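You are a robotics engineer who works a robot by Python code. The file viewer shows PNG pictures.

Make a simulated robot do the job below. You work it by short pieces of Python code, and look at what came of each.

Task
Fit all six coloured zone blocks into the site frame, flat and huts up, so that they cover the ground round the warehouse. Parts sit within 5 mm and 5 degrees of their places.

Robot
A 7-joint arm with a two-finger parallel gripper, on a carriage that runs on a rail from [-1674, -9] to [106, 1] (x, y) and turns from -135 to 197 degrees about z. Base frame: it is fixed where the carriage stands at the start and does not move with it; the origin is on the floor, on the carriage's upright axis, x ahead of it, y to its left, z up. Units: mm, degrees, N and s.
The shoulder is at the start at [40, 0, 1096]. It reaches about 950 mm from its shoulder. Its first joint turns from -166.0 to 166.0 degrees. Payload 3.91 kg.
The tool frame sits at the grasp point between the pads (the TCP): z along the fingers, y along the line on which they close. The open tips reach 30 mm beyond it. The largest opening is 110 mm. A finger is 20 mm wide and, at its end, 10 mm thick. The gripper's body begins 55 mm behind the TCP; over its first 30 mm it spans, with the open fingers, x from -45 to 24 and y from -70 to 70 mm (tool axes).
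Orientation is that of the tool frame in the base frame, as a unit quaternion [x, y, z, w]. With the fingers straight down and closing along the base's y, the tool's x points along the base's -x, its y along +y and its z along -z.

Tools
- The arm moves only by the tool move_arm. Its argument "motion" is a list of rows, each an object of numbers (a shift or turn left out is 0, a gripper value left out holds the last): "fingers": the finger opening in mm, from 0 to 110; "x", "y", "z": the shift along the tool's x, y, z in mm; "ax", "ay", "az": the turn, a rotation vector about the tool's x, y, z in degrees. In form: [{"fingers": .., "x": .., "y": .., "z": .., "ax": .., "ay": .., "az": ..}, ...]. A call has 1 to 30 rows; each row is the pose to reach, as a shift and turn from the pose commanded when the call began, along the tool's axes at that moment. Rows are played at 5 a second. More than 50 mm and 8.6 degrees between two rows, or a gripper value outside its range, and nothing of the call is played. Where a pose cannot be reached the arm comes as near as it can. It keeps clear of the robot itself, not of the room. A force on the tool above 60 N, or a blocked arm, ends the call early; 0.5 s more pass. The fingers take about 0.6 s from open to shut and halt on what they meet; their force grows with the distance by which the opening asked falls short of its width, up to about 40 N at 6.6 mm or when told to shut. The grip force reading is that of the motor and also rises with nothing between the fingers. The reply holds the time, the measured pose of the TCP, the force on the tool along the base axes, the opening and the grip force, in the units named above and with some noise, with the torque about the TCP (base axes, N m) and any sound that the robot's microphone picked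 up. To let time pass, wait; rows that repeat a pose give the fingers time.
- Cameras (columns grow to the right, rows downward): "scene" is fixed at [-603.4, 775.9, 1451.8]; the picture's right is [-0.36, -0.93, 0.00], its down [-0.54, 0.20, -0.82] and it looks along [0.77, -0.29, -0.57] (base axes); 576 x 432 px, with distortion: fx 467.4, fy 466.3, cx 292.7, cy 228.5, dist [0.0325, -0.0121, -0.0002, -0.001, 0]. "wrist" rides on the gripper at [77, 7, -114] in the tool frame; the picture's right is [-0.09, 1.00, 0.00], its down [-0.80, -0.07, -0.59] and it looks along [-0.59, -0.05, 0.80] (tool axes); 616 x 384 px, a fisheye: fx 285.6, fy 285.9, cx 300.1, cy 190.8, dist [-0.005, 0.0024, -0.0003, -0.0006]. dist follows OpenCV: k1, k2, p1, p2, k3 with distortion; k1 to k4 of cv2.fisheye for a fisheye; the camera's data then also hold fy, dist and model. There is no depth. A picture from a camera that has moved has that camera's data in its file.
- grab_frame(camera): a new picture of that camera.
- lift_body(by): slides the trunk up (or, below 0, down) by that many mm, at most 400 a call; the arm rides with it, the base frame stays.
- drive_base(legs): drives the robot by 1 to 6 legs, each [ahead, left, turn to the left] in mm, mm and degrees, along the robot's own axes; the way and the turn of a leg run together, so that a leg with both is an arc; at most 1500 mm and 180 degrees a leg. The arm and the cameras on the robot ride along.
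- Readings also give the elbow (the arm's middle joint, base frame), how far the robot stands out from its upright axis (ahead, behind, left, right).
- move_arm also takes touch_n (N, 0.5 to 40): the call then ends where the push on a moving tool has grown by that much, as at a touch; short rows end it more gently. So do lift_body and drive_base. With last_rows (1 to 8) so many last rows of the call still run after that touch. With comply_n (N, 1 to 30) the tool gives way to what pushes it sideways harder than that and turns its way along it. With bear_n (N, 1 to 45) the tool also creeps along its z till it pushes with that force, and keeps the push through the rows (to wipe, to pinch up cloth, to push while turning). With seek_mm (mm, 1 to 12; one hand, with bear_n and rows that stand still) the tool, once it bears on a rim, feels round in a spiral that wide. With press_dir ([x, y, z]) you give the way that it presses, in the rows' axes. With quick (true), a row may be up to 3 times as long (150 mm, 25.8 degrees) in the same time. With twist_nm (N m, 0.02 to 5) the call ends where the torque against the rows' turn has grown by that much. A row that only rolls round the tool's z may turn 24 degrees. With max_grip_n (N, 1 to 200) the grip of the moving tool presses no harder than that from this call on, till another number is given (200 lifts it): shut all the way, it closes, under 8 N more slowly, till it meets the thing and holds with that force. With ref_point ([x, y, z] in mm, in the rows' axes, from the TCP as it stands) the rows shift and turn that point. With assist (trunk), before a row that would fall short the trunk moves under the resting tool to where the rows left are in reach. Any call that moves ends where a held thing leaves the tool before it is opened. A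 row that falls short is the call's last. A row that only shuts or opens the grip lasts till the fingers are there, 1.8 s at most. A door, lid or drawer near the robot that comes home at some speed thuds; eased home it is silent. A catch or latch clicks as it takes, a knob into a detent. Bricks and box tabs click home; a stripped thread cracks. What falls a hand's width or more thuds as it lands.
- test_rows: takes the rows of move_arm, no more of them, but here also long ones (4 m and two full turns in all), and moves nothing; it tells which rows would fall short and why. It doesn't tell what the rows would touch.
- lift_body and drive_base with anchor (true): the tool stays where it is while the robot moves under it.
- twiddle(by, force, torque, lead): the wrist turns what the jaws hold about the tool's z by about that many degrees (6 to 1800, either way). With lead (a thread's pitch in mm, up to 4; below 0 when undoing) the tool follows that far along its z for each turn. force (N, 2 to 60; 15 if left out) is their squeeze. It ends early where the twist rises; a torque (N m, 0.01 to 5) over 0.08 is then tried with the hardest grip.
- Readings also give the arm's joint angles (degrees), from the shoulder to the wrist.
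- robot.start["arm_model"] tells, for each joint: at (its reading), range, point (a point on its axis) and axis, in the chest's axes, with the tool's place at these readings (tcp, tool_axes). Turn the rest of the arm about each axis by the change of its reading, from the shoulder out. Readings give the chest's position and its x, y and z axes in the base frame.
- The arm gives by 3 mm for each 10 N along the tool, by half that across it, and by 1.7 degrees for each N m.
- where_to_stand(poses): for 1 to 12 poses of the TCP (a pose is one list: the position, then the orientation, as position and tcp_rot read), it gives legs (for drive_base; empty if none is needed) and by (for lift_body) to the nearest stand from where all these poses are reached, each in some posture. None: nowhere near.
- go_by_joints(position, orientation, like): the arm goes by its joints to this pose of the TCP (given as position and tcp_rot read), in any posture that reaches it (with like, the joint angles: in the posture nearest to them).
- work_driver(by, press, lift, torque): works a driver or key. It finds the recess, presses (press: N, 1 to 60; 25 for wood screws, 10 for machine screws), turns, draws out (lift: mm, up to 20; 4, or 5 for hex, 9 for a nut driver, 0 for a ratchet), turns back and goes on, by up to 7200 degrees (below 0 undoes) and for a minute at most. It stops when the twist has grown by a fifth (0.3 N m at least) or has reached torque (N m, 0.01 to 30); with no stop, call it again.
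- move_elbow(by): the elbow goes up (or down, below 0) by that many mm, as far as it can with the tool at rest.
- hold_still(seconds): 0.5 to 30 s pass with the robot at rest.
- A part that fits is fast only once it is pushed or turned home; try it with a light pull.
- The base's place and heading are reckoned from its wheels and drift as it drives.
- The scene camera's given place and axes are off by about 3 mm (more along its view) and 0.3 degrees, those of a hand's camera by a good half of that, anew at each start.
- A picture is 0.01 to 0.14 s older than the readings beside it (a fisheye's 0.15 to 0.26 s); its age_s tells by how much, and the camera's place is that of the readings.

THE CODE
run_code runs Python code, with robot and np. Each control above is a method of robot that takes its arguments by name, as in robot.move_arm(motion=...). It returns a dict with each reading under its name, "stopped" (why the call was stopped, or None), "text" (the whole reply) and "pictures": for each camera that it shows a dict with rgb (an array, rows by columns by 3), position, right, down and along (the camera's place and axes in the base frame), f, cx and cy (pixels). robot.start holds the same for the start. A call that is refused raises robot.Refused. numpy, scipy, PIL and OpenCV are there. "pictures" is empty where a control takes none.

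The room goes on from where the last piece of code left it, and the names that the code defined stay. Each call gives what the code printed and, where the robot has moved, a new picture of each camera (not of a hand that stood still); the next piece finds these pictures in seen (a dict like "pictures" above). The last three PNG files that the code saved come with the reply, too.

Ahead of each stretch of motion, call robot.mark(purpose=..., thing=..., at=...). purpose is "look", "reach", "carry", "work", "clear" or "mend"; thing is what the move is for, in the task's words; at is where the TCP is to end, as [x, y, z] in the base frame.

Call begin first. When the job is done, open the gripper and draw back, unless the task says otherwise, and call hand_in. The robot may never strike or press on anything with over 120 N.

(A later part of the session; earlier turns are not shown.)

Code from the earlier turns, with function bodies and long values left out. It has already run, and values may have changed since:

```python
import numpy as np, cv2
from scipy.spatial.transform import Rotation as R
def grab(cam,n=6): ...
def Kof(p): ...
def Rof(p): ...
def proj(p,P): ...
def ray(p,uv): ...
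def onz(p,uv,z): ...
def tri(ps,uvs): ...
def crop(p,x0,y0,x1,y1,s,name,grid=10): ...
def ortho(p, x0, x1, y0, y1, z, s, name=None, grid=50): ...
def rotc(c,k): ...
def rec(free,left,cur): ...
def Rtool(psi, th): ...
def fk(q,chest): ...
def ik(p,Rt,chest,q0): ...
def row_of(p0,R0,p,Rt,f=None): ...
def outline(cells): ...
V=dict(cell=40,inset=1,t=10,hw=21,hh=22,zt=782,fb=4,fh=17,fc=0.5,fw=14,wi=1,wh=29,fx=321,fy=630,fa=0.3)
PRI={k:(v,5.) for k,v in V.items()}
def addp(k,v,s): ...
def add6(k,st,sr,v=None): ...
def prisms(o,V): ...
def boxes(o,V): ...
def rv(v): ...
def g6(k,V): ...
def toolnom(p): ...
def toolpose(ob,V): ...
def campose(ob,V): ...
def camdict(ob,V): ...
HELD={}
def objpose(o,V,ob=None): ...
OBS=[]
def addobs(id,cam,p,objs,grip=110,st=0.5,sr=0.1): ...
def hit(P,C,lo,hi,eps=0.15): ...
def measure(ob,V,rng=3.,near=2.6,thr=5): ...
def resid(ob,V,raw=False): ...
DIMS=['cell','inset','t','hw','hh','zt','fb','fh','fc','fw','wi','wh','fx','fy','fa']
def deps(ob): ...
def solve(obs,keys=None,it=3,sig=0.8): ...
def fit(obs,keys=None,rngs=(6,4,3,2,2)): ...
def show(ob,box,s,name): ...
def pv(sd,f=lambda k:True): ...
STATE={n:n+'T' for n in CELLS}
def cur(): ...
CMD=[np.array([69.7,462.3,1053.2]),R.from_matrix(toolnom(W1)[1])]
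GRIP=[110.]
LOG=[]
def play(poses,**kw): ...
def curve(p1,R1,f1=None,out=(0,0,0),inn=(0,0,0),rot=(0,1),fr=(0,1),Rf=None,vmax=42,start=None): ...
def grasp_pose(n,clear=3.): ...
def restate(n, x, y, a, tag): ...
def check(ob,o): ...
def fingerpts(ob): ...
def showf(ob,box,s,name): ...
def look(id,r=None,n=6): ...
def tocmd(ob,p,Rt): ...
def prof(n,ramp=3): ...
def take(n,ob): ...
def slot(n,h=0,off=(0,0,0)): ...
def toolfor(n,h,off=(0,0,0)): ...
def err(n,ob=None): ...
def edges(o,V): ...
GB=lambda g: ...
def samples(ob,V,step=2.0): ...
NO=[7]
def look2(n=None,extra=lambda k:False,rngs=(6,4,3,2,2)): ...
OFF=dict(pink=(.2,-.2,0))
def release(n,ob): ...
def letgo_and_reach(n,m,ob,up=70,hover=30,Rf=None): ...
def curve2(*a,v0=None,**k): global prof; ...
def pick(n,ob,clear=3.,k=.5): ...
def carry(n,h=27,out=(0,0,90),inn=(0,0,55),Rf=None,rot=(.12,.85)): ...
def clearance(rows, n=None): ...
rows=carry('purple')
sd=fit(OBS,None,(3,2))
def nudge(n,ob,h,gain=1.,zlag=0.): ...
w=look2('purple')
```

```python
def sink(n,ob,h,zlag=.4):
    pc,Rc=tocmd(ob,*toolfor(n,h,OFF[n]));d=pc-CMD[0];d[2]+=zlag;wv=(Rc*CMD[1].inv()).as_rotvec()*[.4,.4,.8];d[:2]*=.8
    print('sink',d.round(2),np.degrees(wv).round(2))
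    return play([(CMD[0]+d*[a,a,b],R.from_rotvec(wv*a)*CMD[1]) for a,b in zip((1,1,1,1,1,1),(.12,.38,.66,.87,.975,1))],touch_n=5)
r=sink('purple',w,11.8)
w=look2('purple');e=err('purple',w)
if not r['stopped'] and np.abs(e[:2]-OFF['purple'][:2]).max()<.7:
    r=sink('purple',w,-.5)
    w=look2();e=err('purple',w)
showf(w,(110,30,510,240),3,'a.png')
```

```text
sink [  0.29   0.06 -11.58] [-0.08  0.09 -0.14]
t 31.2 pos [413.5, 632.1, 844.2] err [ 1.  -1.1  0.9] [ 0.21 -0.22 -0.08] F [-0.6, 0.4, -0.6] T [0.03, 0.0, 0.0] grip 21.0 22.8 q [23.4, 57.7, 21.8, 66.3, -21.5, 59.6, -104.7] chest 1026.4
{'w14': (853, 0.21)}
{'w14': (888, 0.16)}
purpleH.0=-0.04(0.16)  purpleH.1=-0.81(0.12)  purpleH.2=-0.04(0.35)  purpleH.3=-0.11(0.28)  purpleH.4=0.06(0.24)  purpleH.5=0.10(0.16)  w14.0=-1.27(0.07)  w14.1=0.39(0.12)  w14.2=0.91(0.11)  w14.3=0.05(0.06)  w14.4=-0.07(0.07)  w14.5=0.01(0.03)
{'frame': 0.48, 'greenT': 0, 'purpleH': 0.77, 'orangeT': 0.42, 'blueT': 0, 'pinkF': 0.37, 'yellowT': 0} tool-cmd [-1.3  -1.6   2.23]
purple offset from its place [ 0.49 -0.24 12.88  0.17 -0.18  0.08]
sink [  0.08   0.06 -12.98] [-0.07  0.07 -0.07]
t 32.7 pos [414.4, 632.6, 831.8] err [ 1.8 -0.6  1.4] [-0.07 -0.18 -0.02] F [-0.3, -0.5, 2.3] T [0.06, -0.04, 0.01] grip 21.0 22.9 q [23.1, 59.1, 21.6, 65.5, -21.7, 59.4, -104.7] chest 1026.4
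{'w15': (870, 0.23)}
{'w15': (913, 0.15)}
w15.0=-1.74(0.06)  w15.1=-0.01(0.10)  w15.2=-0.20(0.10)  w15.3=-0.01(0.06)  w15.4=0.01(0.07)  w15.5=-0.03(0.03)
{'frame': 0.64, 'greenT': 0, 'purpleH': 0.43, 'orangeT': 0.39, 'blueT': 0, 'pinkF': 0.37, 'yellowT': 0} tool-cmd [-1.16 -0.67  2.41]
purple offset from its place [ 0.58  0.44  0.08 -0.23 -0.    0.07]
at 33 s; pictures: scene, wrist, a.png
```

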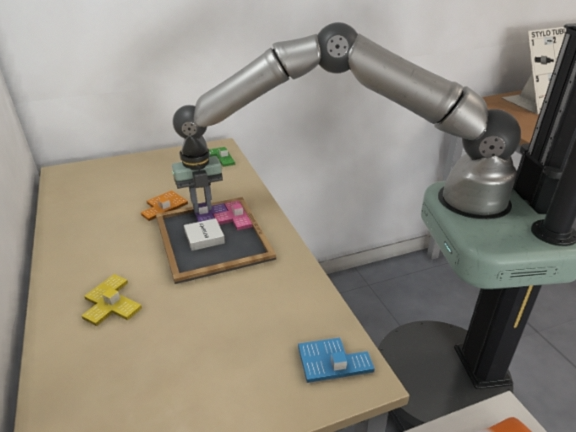

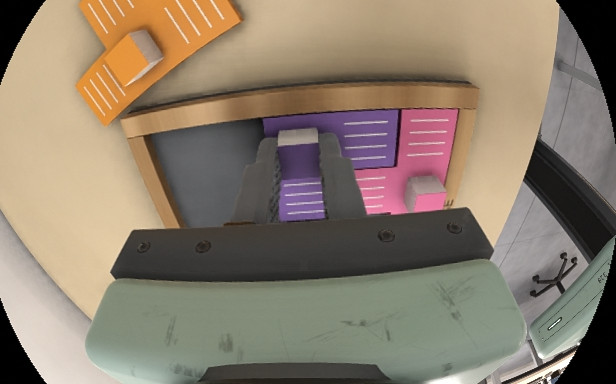

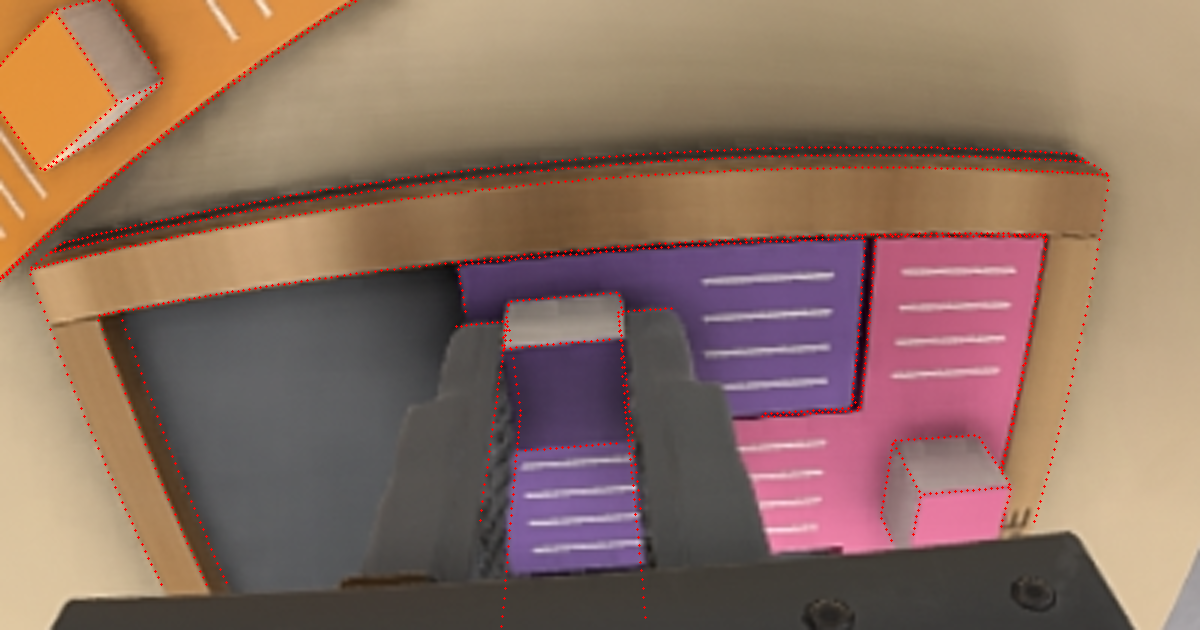

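```python
def letgo_and_reach(n,m,ob,up=70,hover=(0,0,30),Rf=None,snug=None,dry=False,rot=(.05,.88),inn=None):
    pg,Rg=grasp_pose(m,3.);p0=CMD[0]+(snug or 0*CMD[0])
    rows=[(p0+[0,0,8],CMD[1],34),(p0+[0,0,24],CMD[1],38)]
    rows+=curve2(pg+hover,Rg,44,out=(0,0,up-24),inn=inn or (0,0,up-20),rot=rot,fr=(0,.3),start=rows[-1],Rf=Rf,v0=.5)
    tr=robot.test_rows(motion=[row_of(CMD[0],CMD[1],*q) for q in rows])['text'];print(len(rows),tr,clearance(rows))
    if dry: return rows
    assert tr.startswith('every row')
    robot.mark(purpose='clear',thing=n+' zone block',at=[float(v) for v in p0+[0,0,24]])
    r=play(([(p0,CMD[1],0)] if snug else [])+[(p0,CMD[1],33)]);release(n,ob)
    if snug:
        for k,d in zip('xy',snug): addp(n+'F.'+k,V[n+'F.'+k]+d,.7)
    robot.mark(purpose='reach',thing=m+' zone block',at=[float(v) for v in pg])
    return play(rows)
r=letgo_and_reach('purple','blue',w,up=80,snug=[0,-1.0,0.3])
w=look2('blue');showf(w,(100,0,616,260),3,'a.png')
```

```text
19 every row is in reach [[15], [29], [41], [40], [47], [52], [57], [69], [70], [82], [109], [131], [100], [74], [58], [33], [23], [17], [17]]
t 33.4 pos [413.1, 631.3, 829.9] err [ 0.5 -0.9 -0.8] [-0.06 -0.29 -0.02] F [0.1, -0.5, -0.3] T [0.02, 0.02, -0.02] grip 33.0 0.0 q [23.3, 59.0, 21.5, 66.0, -21.7, 59.0, -104.7] chest 1026.4
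t 37.5 pos [-145.6, 516.2, 853.8] err [-0.2  0.5 -0.5] [ 0.22 -0.14  0.08] F [-0.1, 0.0, 0.3] T [-0.02, -0.03, 0.01] grip 45.2 0.1 q [-27.9, 41.6, 21.4, 97.1, -20.4, 45.1, -34.9] chest 1026.4
{'w16': (224, 0.13)}
{'w16': (241, 0.13)}
blueT.a=-10.66(0.18)  blueT.x=-144.67(1.11)  blueT.y=516.32(0.81)  w16.0=0.00(1.10)  w16.1=-0.00(0.80)  w16.2=-0.07(0.20)  w16.3=-0.01(0.09)  w16.4=0.02(0.09)  w16.5=0.00(0.15)
{'frame': 0, 'greenT': 0, 'purpleF': 0, 'orangeT': 0, 'blueT': 0.57, 'pinkF': 0, 'yellowT': 0} tool-cmd [0.3  0.56 0.25]
at 37 s; pictures: scene, wrist, a.png
```

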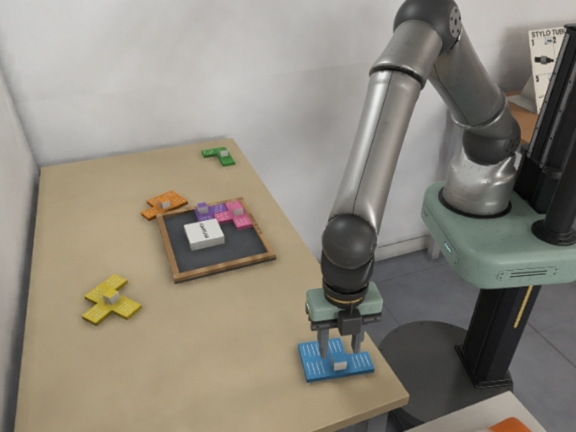

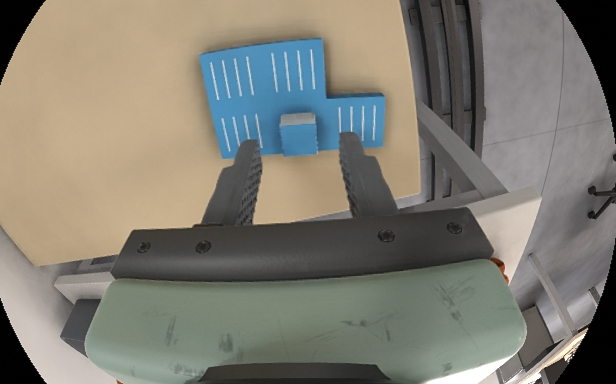

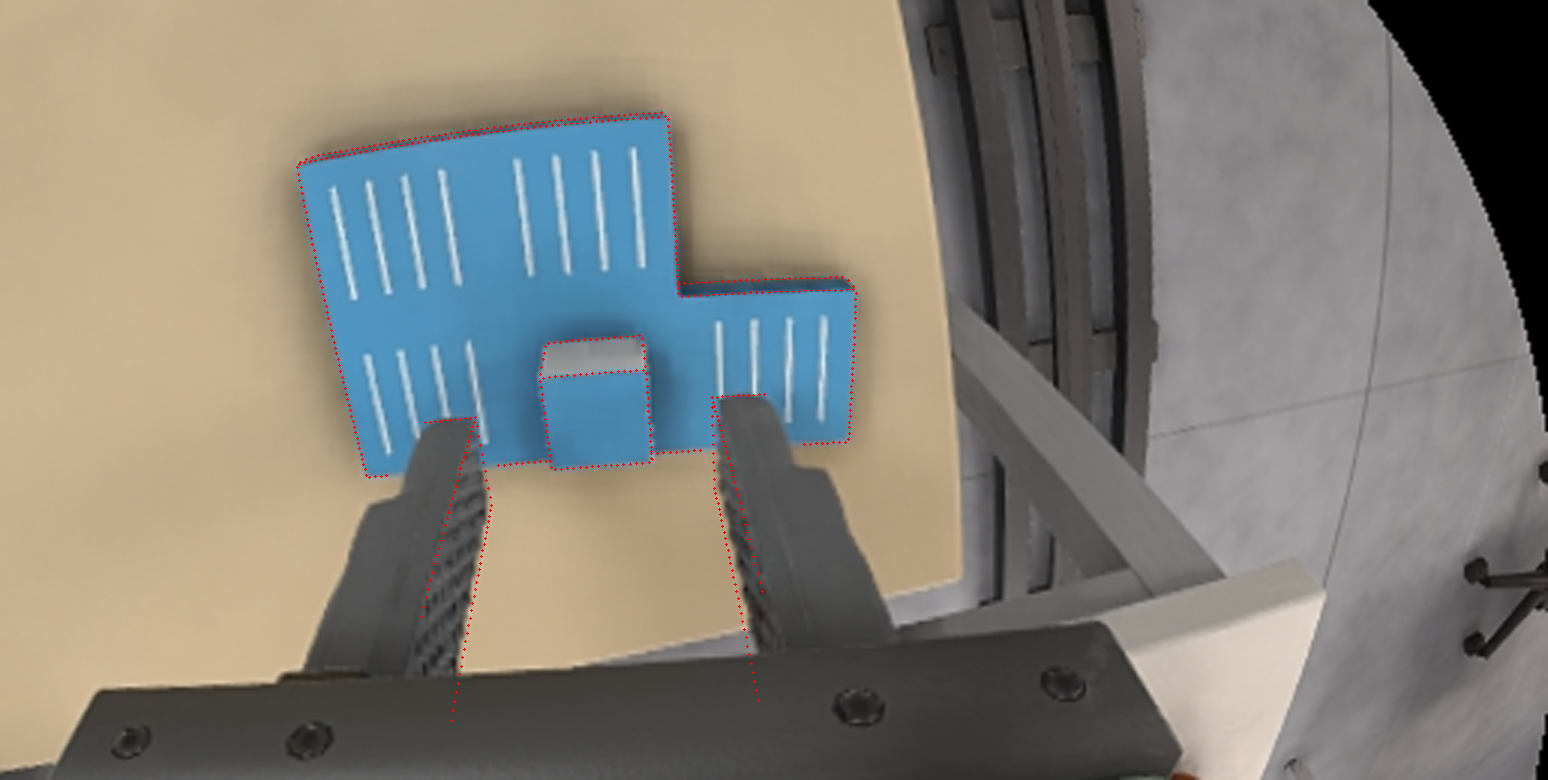

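```python
w=pick('blue',w,clear=2.5)
OFF['blue']=(.3,.1,0)
rows=carry('blue',out=(0,0,95),inn=(0,0,70),rot=(.08,.9));cl=clearance(rows,'blue');print(cl)
if min(c[0] for c in cl)>=4 and check(w,'blueH')>.4:
    r=play(rows)
    w=look2('blue',lambda k:'pinkF' in k or 'purpleF' in k);e=err('blue',w);err('pink');err('purple');showf(w,(60,0,560,250),3,'a.png')
```

```text
t 39.9 pos [-143.7, 514.7, 823.5] err [ 1.1 -1.3 -0.3] [-0.05 -0.01 -0.25] F [0.1, 0.6, 0.2] T [0.0, -0.01, -0.03] grip 21.1 23.8 q [-28.5, 44.4, 20.3, 97.5, -21.2, 42.1, -33.9] chest 1026.4
{'w17': (242, 0.13)}
in hand [ 0.29  0.24 42.57]
{'w17': (242, 0.12)}
blueH.0=0.02(0.12)  blueH.1=0.02(0.06)  blueH.2=-0.00(0.16)  blueH.3=0.08(0.18)  blueH.4=0.07(0.20)  blueH.5=0.02(0.09)  w17.0=-0.00(1.10)  w17.1=0.00(0.80)  w17.2=0.00(0.60)  w17.3=-0.00(0.10)  w17.4=-0.00(0.10)  w17.5=-0.00(0.15)
0.5780487804878048 tool-cmd [ 0.7  -1.53  0.72]
18 every row is in reach
[[252, 250], [240, 251], [210, 243], [172, 231], [136, 199], [103, 164], [75, 131], [62, 102], [63, 82], [59, 76], [51, 76], [49, 62], [45, 57], [33, 51], [19, 40], [11, 29], [6, 22], [6, 21]]
t 44.4 pos [372.7, 710.1, 857.6] err [ 0.4 -1.5 -0.2] [ 0.07 -0.14 -0.27] F [-0.4, -0.2, -0.4] T [0.0, 0.02, -0.01] grip 21.1 23.3 q [7.4, 66.6, 2.8, 42.2, -2.5, 71.2, -19.8] chest 1026.4
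{'w18': (1042, 0.18)}
{'w18': (1110, 0.16)}
blueH.0=0.10(0.15)  blueH.1=0.10(0.09)  blueH.2=-0.08(0.20)  blueH.3=0.03(0.28)  blueH.4=0.12(0.23)  blueH.5=-0.07(0.16)  pinkF.a=0.46(0.50)  pinkF.x=373.57(0.60)  pinkF.y=551.12(0.60)  purpleF.a=-179.64(0.44)  purpleF.x=412.30(0.12)  purpleF.y=632.13(0.16)  w18.0=1.22(0.09)  w18.1=0.89(0.09)  w18.2=-0.41(0.06)  w18.3=0.01(0.06)  w18.4=-0.00(0.03)  w18.5=0.01(0.03)
{'frame': 0.74, 'greenT': 0, 'purpleF': 0.24, 'orangeT': 0.8, 'blueH': 0.44, 'pinkF': 0, 'yellowT': 0.68} tool-cmd [ 0.59 -1.38  0.13]
blue offset from its place [ 0.79 -1.27 27.21  0.07  0.06 -0.  ]
pink offset from its place [ 1.12 -0.36  0.    0.    0.    0.13]
purple offset from its place [0.38 0.55 0.   0.   0.   0.03]
at 44 s; pictures: scene, wrist, a.png
```

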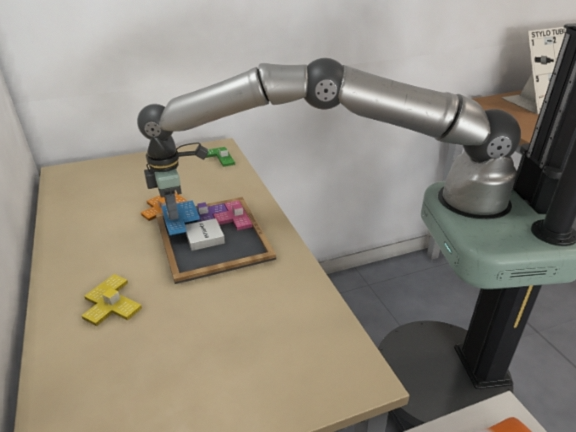

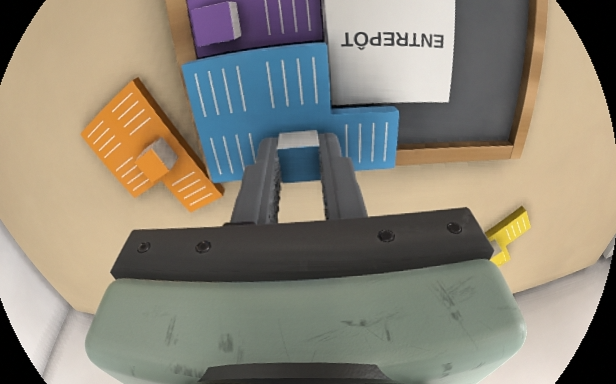

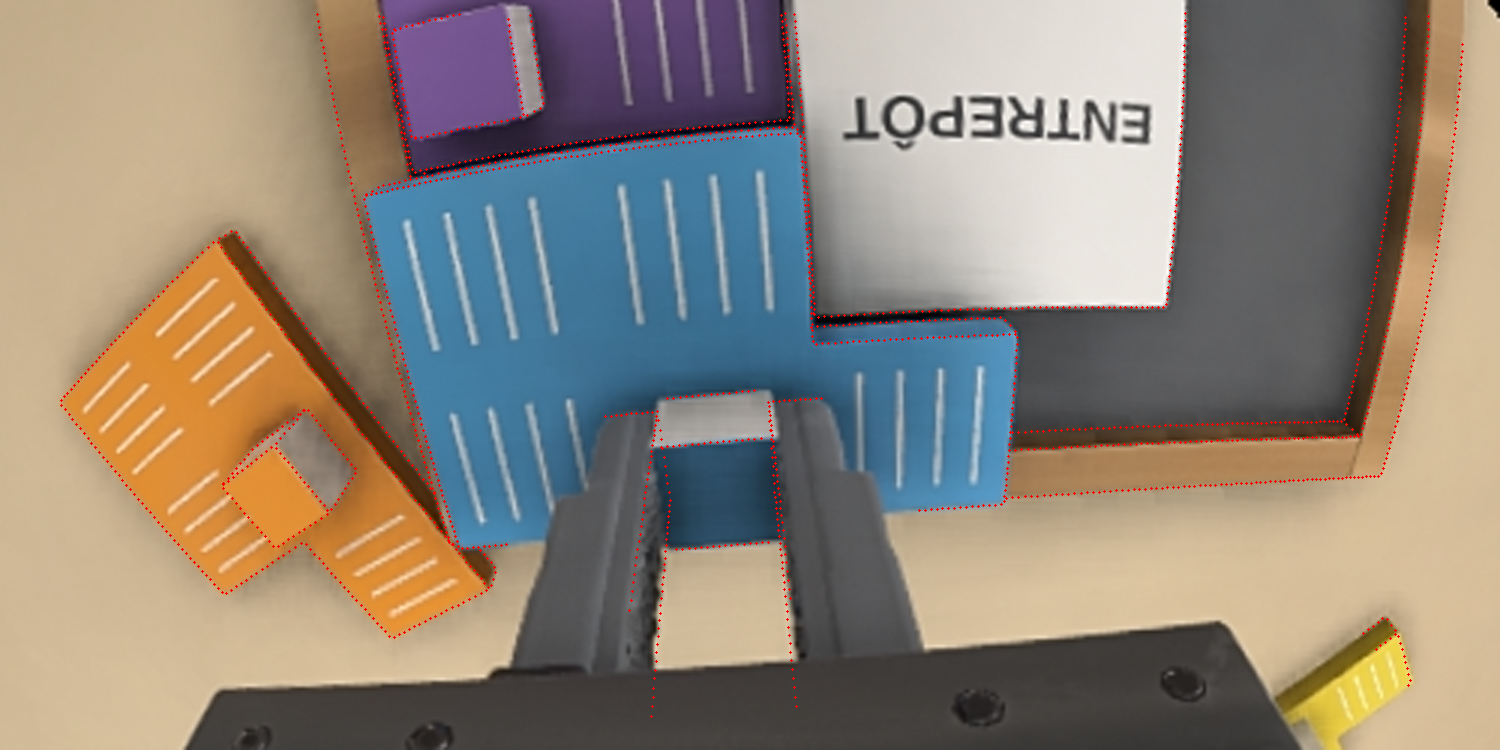

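```python
def bundle(n=None):
    sd=fit(OBS,None,(3,2));pv(sd,lambda k:k in DIMS or k[:2] in('wc',))
    for m,s_ in STATE.items():
        if s_[-1] in 'FH': e=err(m,OBS[-1])
OBS[:]=[o for o in OBS if o['id'] not in('w8','w13')]
bundle()
OFF['blue']=(.2,.3,0)
r=nudge('blue',w,23.5,zlag=.3)
w=look2('blue');e=err('blue',w)
if not r['stopped'] and np.abs(e[:2]-OFF['blue'][:2]).max()<.7:
    r=sink('blue',w,11.3)
    w=look2('blue',lambda k:'purpleF' in k);e=err('blue',w);err('purple')
crop(w['p'],160,0,440,200,5,'a.png',grid=0);
```

```text
{'s0': (664, 0.11), 'w1': (321, 0.1), 'w2': (669, 0.12), 'w3': (847, 0.12), 'w5': (777, 0.15), 'w6': (745, 0.14), 'w7': (1172, 0.12), 'w9': (1115, 0.12), 'w10': (824, 0.12), 'w11': (714, 0.12), 'w12': (843, 0.14), 'w14': (883, 0.16), 'w15': (895, 0.15), 'w16': (241, 0.12), 'w17': (243, 0.14), 'w18': (1102, 0.13)}
cell=39.92(0.06)  fa=0.29(0.06)  fb=6.29(0.07)  fc=0.71(0.12)  fh=15.45(0.07)  fw=13.72(0.03)  fx=312.25(0.29)  fy=630.93(0.27)  hh=19.97(0.06)  hw=21.50(0.05)  inset=0.59(0.03)  t=9.48(0.07)  wc0=1.58(0.28)  wc1=0.64(0.24)  wc2=-3.29(0.34)  wc3=-0.16(0.03)  wc4=0.10(0.04)  wc5=0.09(0.07)  wh=27.46(0.10)  wi=0.57(0.06)  zt=781.84(0.39)
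purple offset from its place [0.44 0.53 0.   0.   0.   0.07]
blue offset from its place [ 8.700e-01 -1.300e+00  2.733e+01  8.000e-02 -1.000e-02 -6.000e-02]
pink offset from its place [ 0.76 -0.65  0.    0.    0.   -0.12]
nudge [-0.67  1.66 -3.53] [-0.08  0.01  0.06]
t 45.4 pos [371.8, 712.5, 854.1] err [ 0.2 -0.7 -0.2] [ 0.16 -0.15 -0.33] F [-0.6, -0.4, -0.4] T [0.01, -0.02, -0.05] grip 21.1 23.6 q [7.3, 67.4, 2.8, 41.1, -2.5, 71.6, -19.7] chest 1026.4
{'w19': (1176, 0.15)}
{'w19': (1238, 0.14)}
blueH.0=0.02(0.12)  blueH.1=-0.04(0.07)  blueH.2=-0.18(0.17)  blueH.3=0.09(0.19)  blueH.4=0.09(0.21)  blueH.5=0.03(0.10)  w19.0=0.63(0.07)  w19.1=-0.09(0.08)  w19.2=0.27(0.06)  w19.3=0.10(0.05)  w19.4=0.04(0.03)  w19.5=0.03(0.02)
{'frame': 0.84, 'greenT': 0, 'purpleF': 0.53, 'orangeT': 0.8, 'blueH': 0.55, 'pinkF': 0, 'yellowT': 0.7} tool-cmd [ 0.08 -0.74  2.  ]
blue offset from its place [-4.200e-01  1.260e+00  2.574e+01  8.000e-02 -2.000e-02 -6.000e-02]
at 45 s; pictures: scene, wrist, a.png
```

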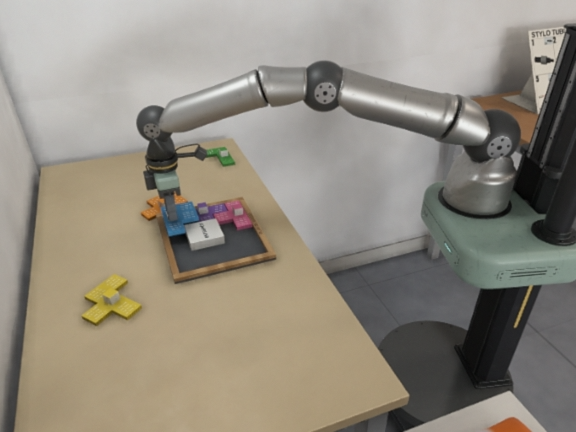

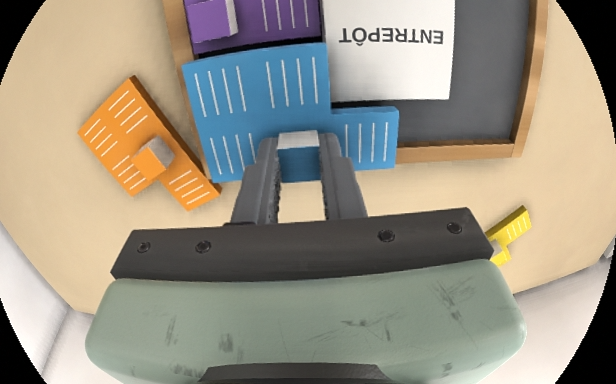

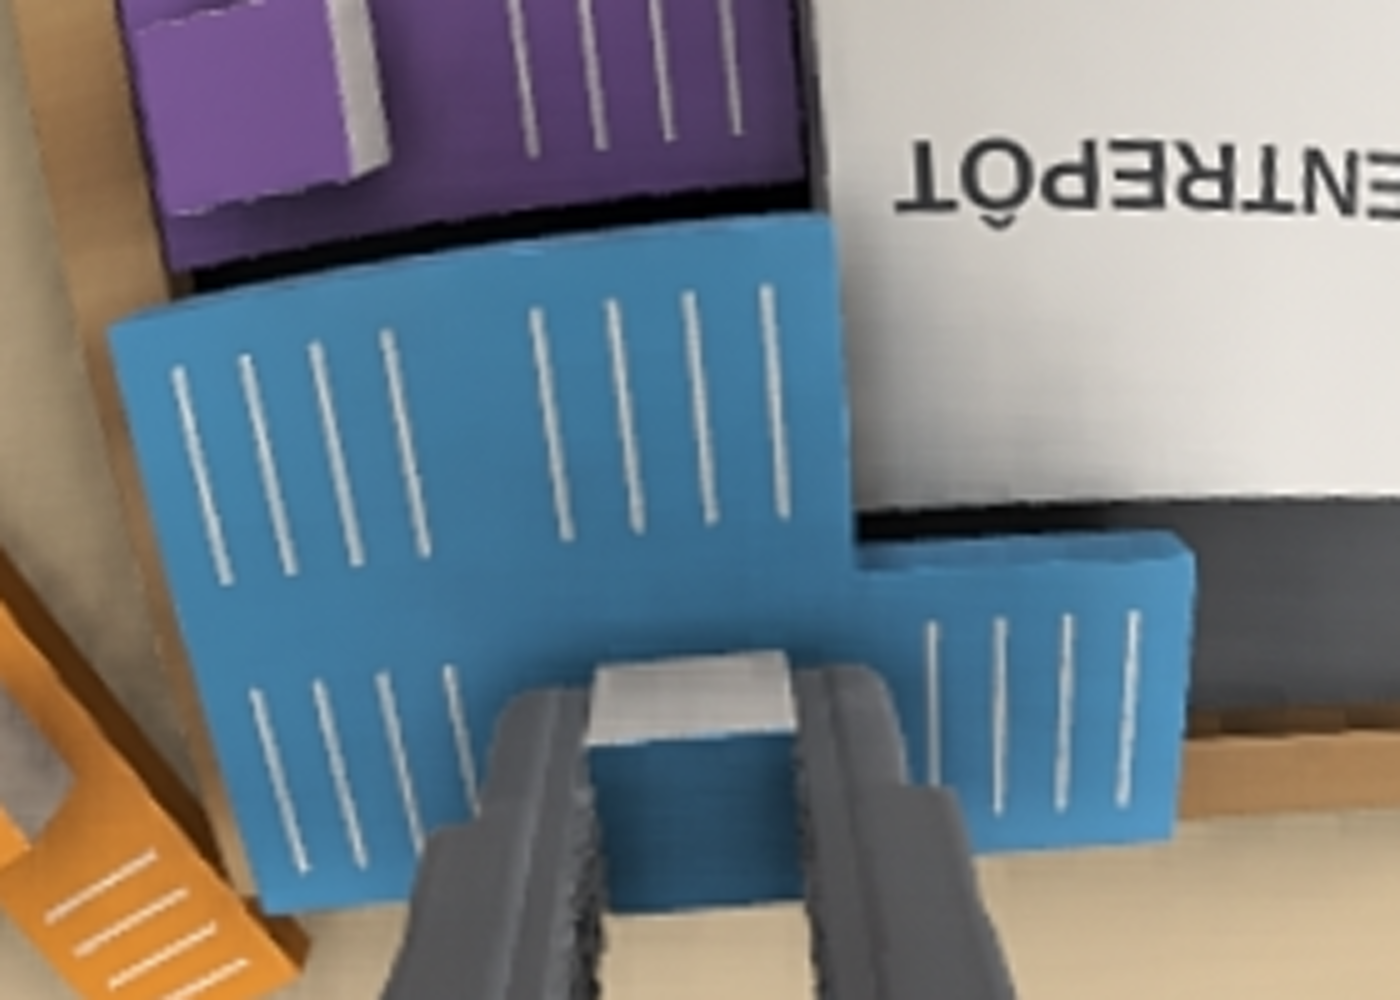

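```python
r=sink('blue',w,11.8,zlag=.8)
w=look2('blue',lambda k:'purpleF' in k);e=err('blue',w);err('purple')
if not r['stopped'] and np.abs(e[:2]-OFF['blue'][:2]).max()<.6:
    r=sink('blue',w,-.5)
    w=look2();e=err('blue',w)
crop(w['p'],160,0,440,200,5,'a.png',grid=0);
```

```text
sink [  0.51  -0.72 -13.14] [-0.03  0.01  0.05]
t 46.8 pos [373.5, 711.4, 840.7] err [ 1.4 -1.1 -0.4] [ 0.19 -0.15 -0.38] F [-0.3, -0.2, -0.2] T [-0.02, -0.03, -0.02] grip 21.1 23.8 q [7.4, 68.1, 2.8, 41.8, -2.5, 70.1, -19.8] chest 1026.4
{'w20': (1142, 0.14)}
{'w20': (1166, 0.13)}
blueH.0=-0.02(0.14)  blueH.1=-0.06(0.09)  blueH.2=-0.17(0.18)  blueH.3=0.04(0.25)  blueH.4=0.08(0.21)  blueH.5=0.04(0.15)  purpleF.a=-179.62(0.42)  purpleF.x=412.46(0.10)  purpleF.y=632.34(0.14)  w20.0=-0.26(0.06)  w20.1=-0.46(0.08)  w20.2=-0.92(0.06)  w20.3=0.06(0.05)  w20.4=-0.00(0.02)  w20.5=-0.05(0.02)
{'frame': 0.75, 'greenT': 0, 'purpleF': 0.24, 'orangeT': 0.8, 'blueH': 0.35, 'pinkF': 0, 'yellowT': 0.7} tool-cmd [ 1.26 -1.26  1.33]
blue offset from its place [ 1.27  0.07 11.92  0.12  0.04 -0.06]
purple offset from its place [0.41 0.91 0.   0.   0.   0.09]
at 47 s; pictures: scene, wrist, a.png
```

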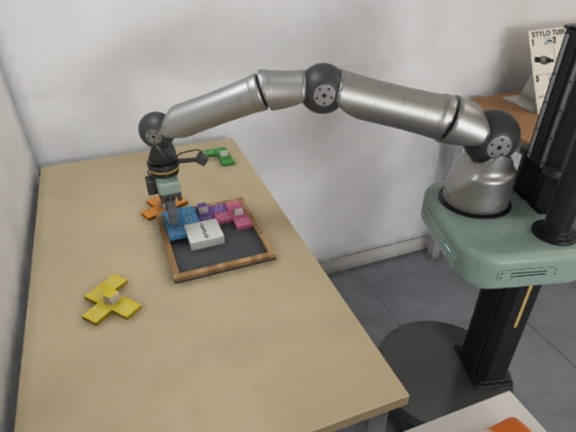

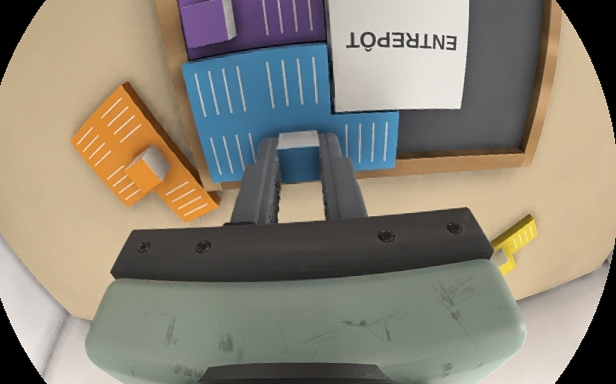

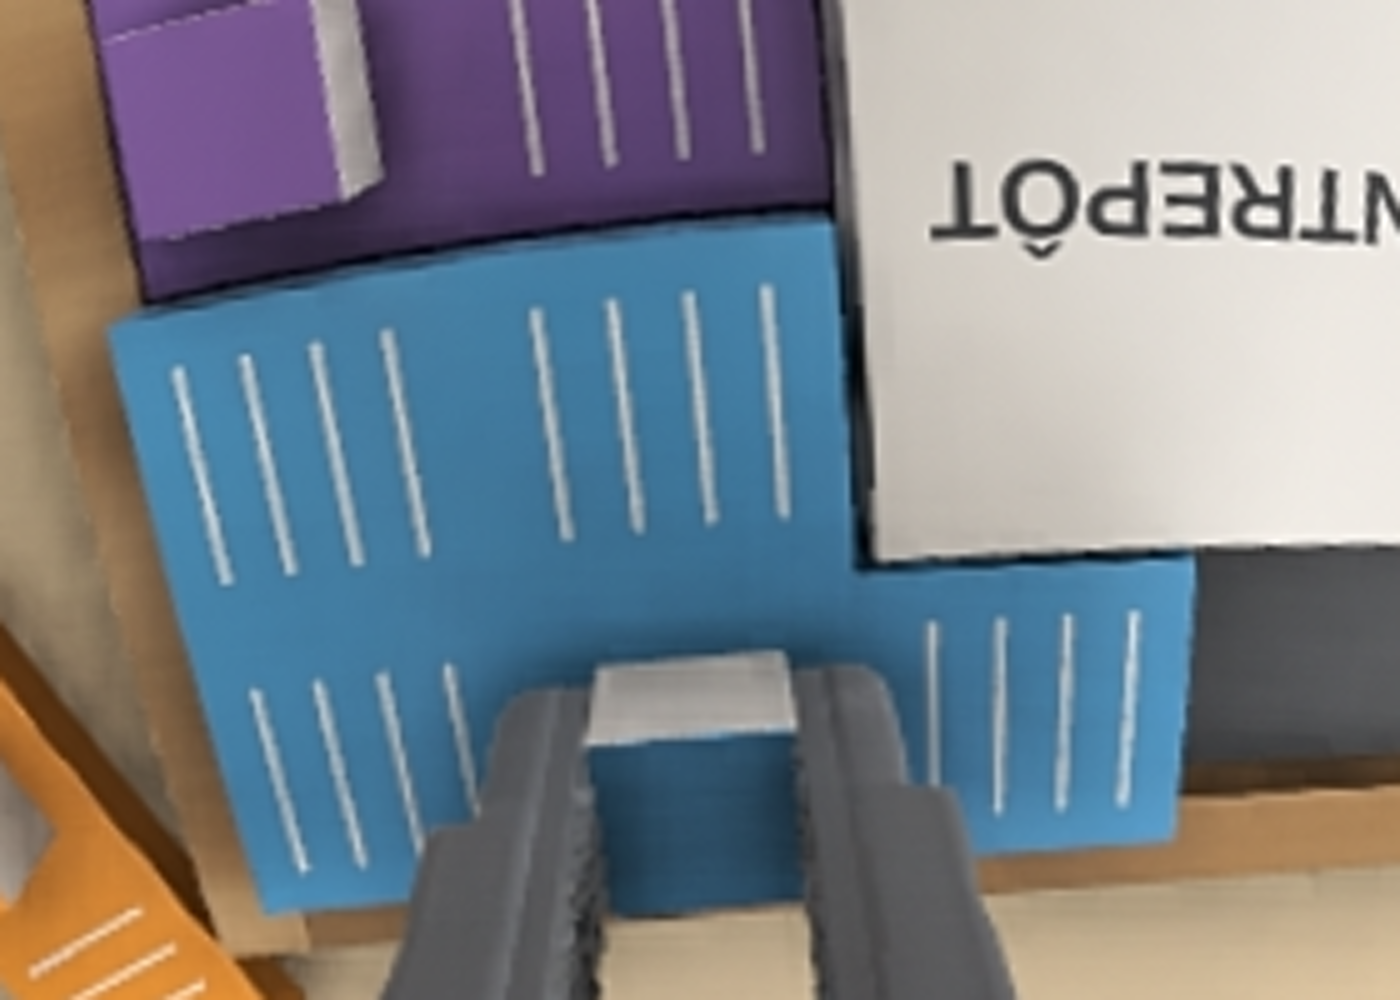

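```python
def sink(n,ob,h,zlag=.4,tn=5):
    obs=[o for o in OBS if n+'H' in o['objs'] and np.linalg.norm(o['cmd'][0]-CMD[0])<40]
    offs=np.array([toolpose(o,V)[0]-o['cmd'][0] for o in obs]);wt=np.ones(len(obs));wt[-1]=1.5
    pt,Rt=toolfor(n,h,OFF[n]);pc,Rc=tocmd(ob,pt,Rt);pc[:2]=(pt-wt@offs/wt.sum())[:2]
    d=pc-CMD[0];d[2]+=zlag;wv=(Rc*CMD[1].inv()).as_rotvec()*[.5,.5,.8]
    print('sink',d.round(2),np.degrees(wv).round(2))
    return play([(CMD[0]+d*[a,a,b],R.from_rotvec(wv*a)*CMD[1]) for a,b in zip((1,1,1,1,1,1),(.08,.34,.64,.87,.975,1))],touch_n=tn)
OFF['blue']=(0,.42,0)
r=sink('blue',w,-.5)
w=look2();e=err('blue',w)
crop(w['p'],160,0,440,200,5,'a.png',grid=0);
```

```text
sink [ -0.81   0.41 -12.02] [-0.06 -0.02  0.05]
STOPPED stopped in row 4: the force on the tool changed by as much as was asked; the commanded pose now lies on the row's line, as far along as the tool got
t 48.1 pos [371.9, 714.2, 838.3] err [0. 0. 0.] [0. 0. 0.] F [-0.2, 0.7, 0.6] T [-0.01, 0.01, 0.0] grip 21.1 23.5 q [7.3, 68.5, 2.8, 41.4, -2.5, 70.1, -19.8] chest 1026.4
{'w21': (1155, 0.15)}
{'w21': (1173, 0.14)}
w21.0=0.35(0.06)  w21.1=0.95(0.07)  w21.2=-0.13(0.05)  w21.3=0.07(0.05)  w21.4=0.07(0.02)  w21.5=0.01(0.02)
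{'frame': 0.77, 'greenT': 0, 'purpleF': 0.24, 'orangeT': 0.81, 'blueH': 0.38, 'pinkF': 0, 'yellowT': 0.7} tool-cmd [ 0.03 -2.02  0.88]
blue offset from its place [-0.2   0.95  8.65  0.07  0.03 -0.04]
at 48 s; pictures: scene, wrist, a.png
```

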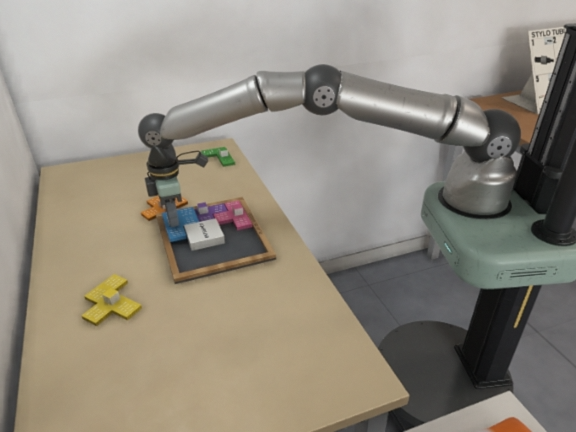

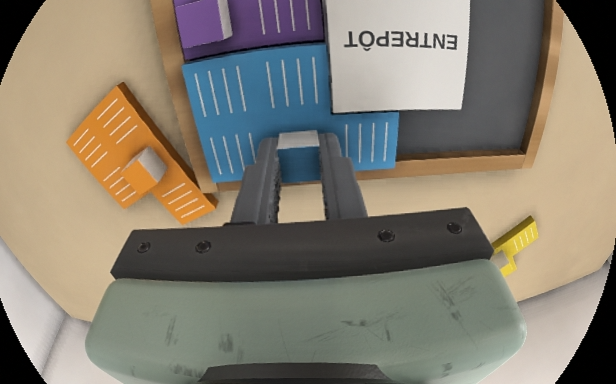

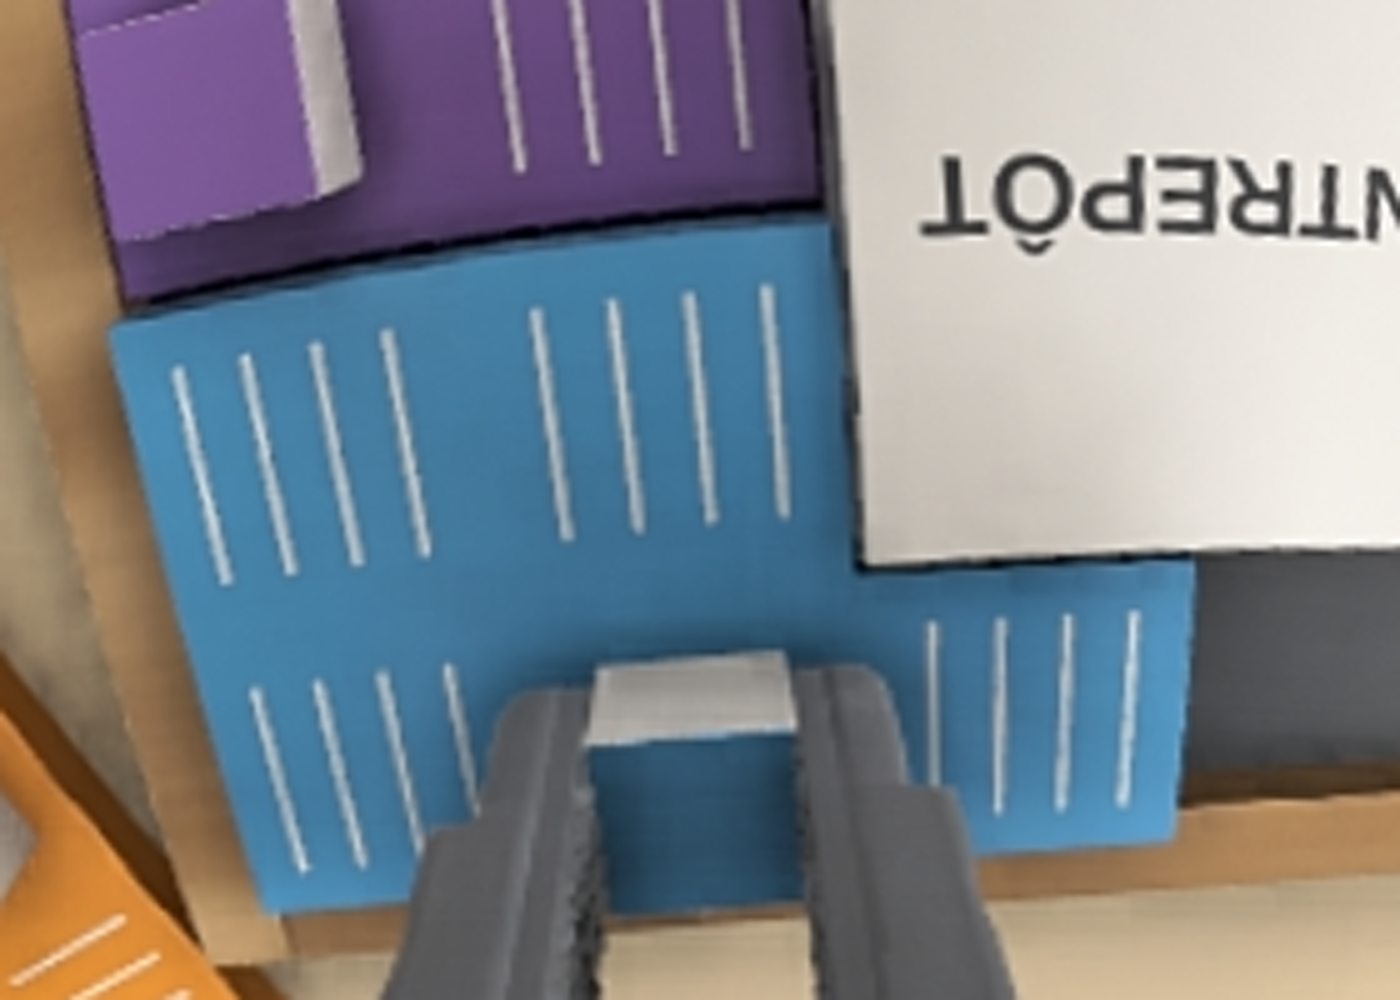

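```python
CMD[0]=np.r_[LOG[-2][0][:2]+[-.81,.41],838.0];CMD[1]=R.from_rotvec(np.radians([-.06,-.02,.05]))*LOG[-2][1];w['cmd']=(CMD[0].copy(),CMD[1])
def play(poses,**kw):
    rows=[row_of(CMD[0],CMD[1],*q) for q in poses]
    r=robot.move_arm(motion=rows,**kw)
    if r['stopped']:
        print('STOPPED',r['stopped'])
        if 'touch_n' in kw: CMD[:]=[np.r_[poses[-1][0][:2],r['position'][2]],poses[-1][1]]
        else: CMD[:]=[np.array(r['position']),R.from_quat(r['tcp_rot'])]
    else: CMD[:]=[np.array(poses[-1][0],float),poses[-1][1]]
    for q in poses:
        if len(q)>2 and q[2] is not None: GRIP[0]=q[2]
    e=np.degrees((R.from_quat(r['tcp_rot'])*CMD[1].inv()).as_rotvec())
    print('t',r['time_s'],'pos',r['position'],'err',(r['position']-CMD[0]).round(1),e.round(2),'F',r['contact_force'],'T',r['wrist_torque'],'grip',r['grip_width'],r['grasp_force'],'q',r['joint angles'],'chest',r['chest position'][2],r.get('sound',''))
    LOG.append((CMD[0].copy(),CMD[1],r));return r
robot.mark(purpose='carry',thing='blue zone block',at=[float(v) for v in CMD[0]+[0,-1,-9]])
r=play([(CMD[0]+d,CMD[1]) for d in [(0,-.5,-.4),(0,-1.0,-1.0),(0,-1.0,-3),(0,-1,-6),(0,-1,-8.3),(0,-1,-9)]],touch_n=7)
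w=look2();e=err('blue',w)
crop(w['p'],160,0,440,200,5,'a.png',grid=0);
```

```text
t 50.2 pos [371.8, 710.6, 830.0] err [ 0.5 -1.3  1. ] [ 0.25 -0.14 -0.43] F [-0.4, 0.3, -0.1] T [-0.03, -0.05, 0.02] grip 21.1 23.4 q [7.3, 68.7, 2.8, 42.4, -2.5, 68.8, -19.8] chest 1026.4 
{'w22': (1244, 0.15)}
{'w22': (1258, 0.15)}
w22.0=-1.68(0.05)  w22.1=1.25(0.06)  w22.2=1.48(0.05)  w22.3=0.02(0.05)  w22.4=0.07(0.02)  w22.5=0.11(0.02)
{'frame': 0.8, 'greenT': 0, 'purpleF': 0.27, 'orangeT': 0.8, 'blueH': 0.46, 'pinkF': 0, 'yellowT': 0.65} tool-cmd [-0.19 -0.84  1.77]
blue offset from its place [-0.98 -0.12  0.24  0.09  0.03 -0.04]
at 50 s; pictures: scene, wrist, a.png
```

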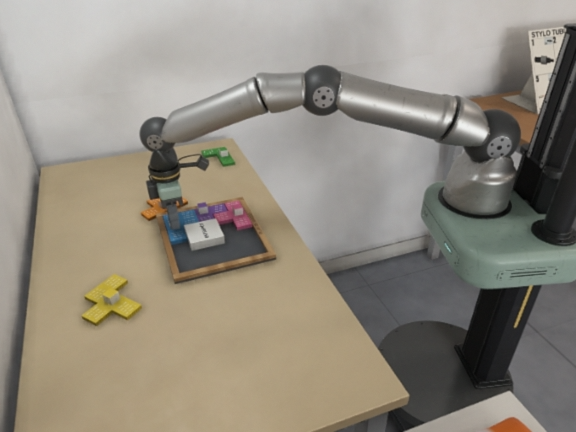

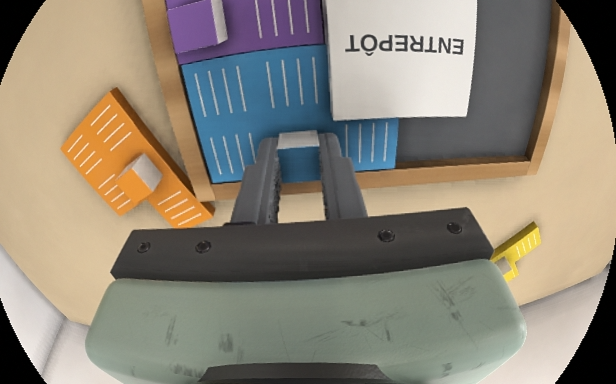

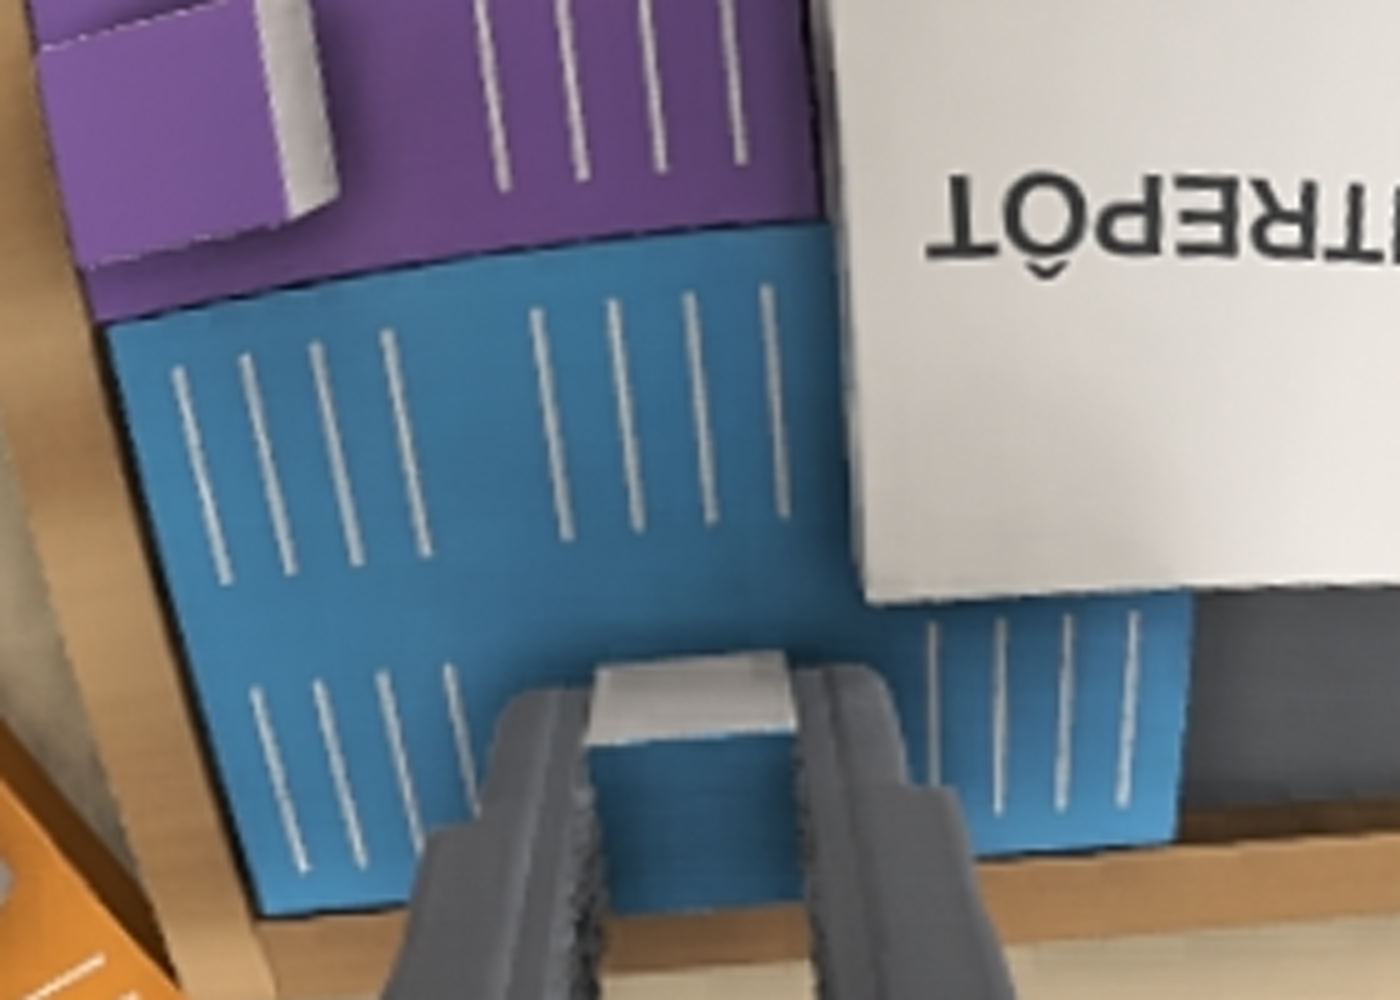

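```python
sd=fit([o for o in OBS if o['id'] not in('w21','w22')],None,(2,2));pv(sd,lambda k:'greenT' in k or 'yellowT' in k or 'orangeT' in k)
sd=fit([w],lambda k:k.startswith(w['id']+'.'),(2,2))
r=letgo_and_reach('blue','green',w,up=75,snug=[1.6,0.2,-0.3])
w=look2('green',lambda k:'F.' in k);showf(w,(200,0,616,300),3,'a.png')
for m in('pink','purple','blue'): err(m)
```

```text
{'s0': (664, 0.11), 'w1': (322, 0.1), 'w2': (671, 0.11), 'w3': (849, 0.13), 'w5': (779, 0.15), 'w6': (746, 0.14), 'w7': (1172, 0.12), 'w9': (1112, 0.12), 'w10': (827, 0.12), 'w11': (713, 0.12), 'w12': (843, 0.14), 'w14': (880, 0.16), 'w15': (891, 0.16), 'w16': (241, 0.11), 'w17': (243, 0.13), 'w18': (1098, 0.12), 'w19': (1240, 0.13), 'w20': (1166, 0.12)}
greenT.a=0.72(0.59)  greenT.x=721.82(0.72)  greenT.y=499.42(0.69)  orangeT.a=23.27(0.08)  orangeT.x=482.67(0.36)  orangeT.y=718.82(0.34)  yellowT.a=39.13(0.45)  yellowT.x=163.44(0.59)  yellowT.y=869.23(0.58)
{'w22': (1258, 0.13)}
16 every row is in reach [[11], [18], [28], [46], [41], [45], [68], [85], [104], [87], [70], [45], [33], [23], [17], [17]]
t 50.9 pos [373.5, 710.9, 830.1] err [ 0.6 -1.2  1.4] [ 0.17 -0.05  0.22] F [0.1, -0.2, -0.7] T [-0.01, -0.03, 0.0] grip 33.0 0.0 q [7.4, 69.1, 2.8, 41.8, -2.6, 69.1, -20.3] chest 1026.4 
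t 54.3 pos [721.0, 490.3, 855.9] err [-0.9 -2.1 -0. ] [-0.1   0.07 -0.13] F [0.1, -0.2, -0.9] T [-0.02, -0.01, 0.0] grip 43.5 0.0 q [47.0, 67.6, 11.4, 42.9, 5.5, 60.5, -60.5] chest 1026.4 
{'w23': (558, 0.5)}
{'w23': (573, 0.18)}
blueF.a=-89.78(0.50)  blueF.x=372.33(0.62)  blueF.y=711.04(0.61)  greenT.a=0.82(0.15)  greenT.x=721.66(0.51)  greenT.y=504.46(0.52)  pinkF.a=0.42(0.48)  pinkF.x=373.17(0.47)  pinkF.y=550.90(0.43)  purpleF.a=-179.58(0.50)  purpleF.x=413.04(0.53)  purpleF.y=631.20(0.52)  w23.0=-1.62(0.51)  w23.1=2.22(0.51)  w23.2=3.03(0.27)  w23.3=0.08(0.07)  w23.4=0.05(0.05)  w23.5=-0.21(0.09)
{'frame': 0.6, 'greenT': 0.37, 'purpleF': 0.21, 'orangeT': 0.67, 'blueF': 0.19, 'pinkF': 0.25, 'yellowT': 0.34} tool-cmd [-2.35 -1.37  3.22]
pink offset from its place [ 0.72 -0.52  0.    0.    0.    0.15]
purple offset from its place [ 1.07 -0.22  0.    0.    0.    0.14]
blue offset from its place [ 0.65  0.03  0.    0.    0.   -0.06]
at 54 s; pictures: scene, wrist, a.png
```

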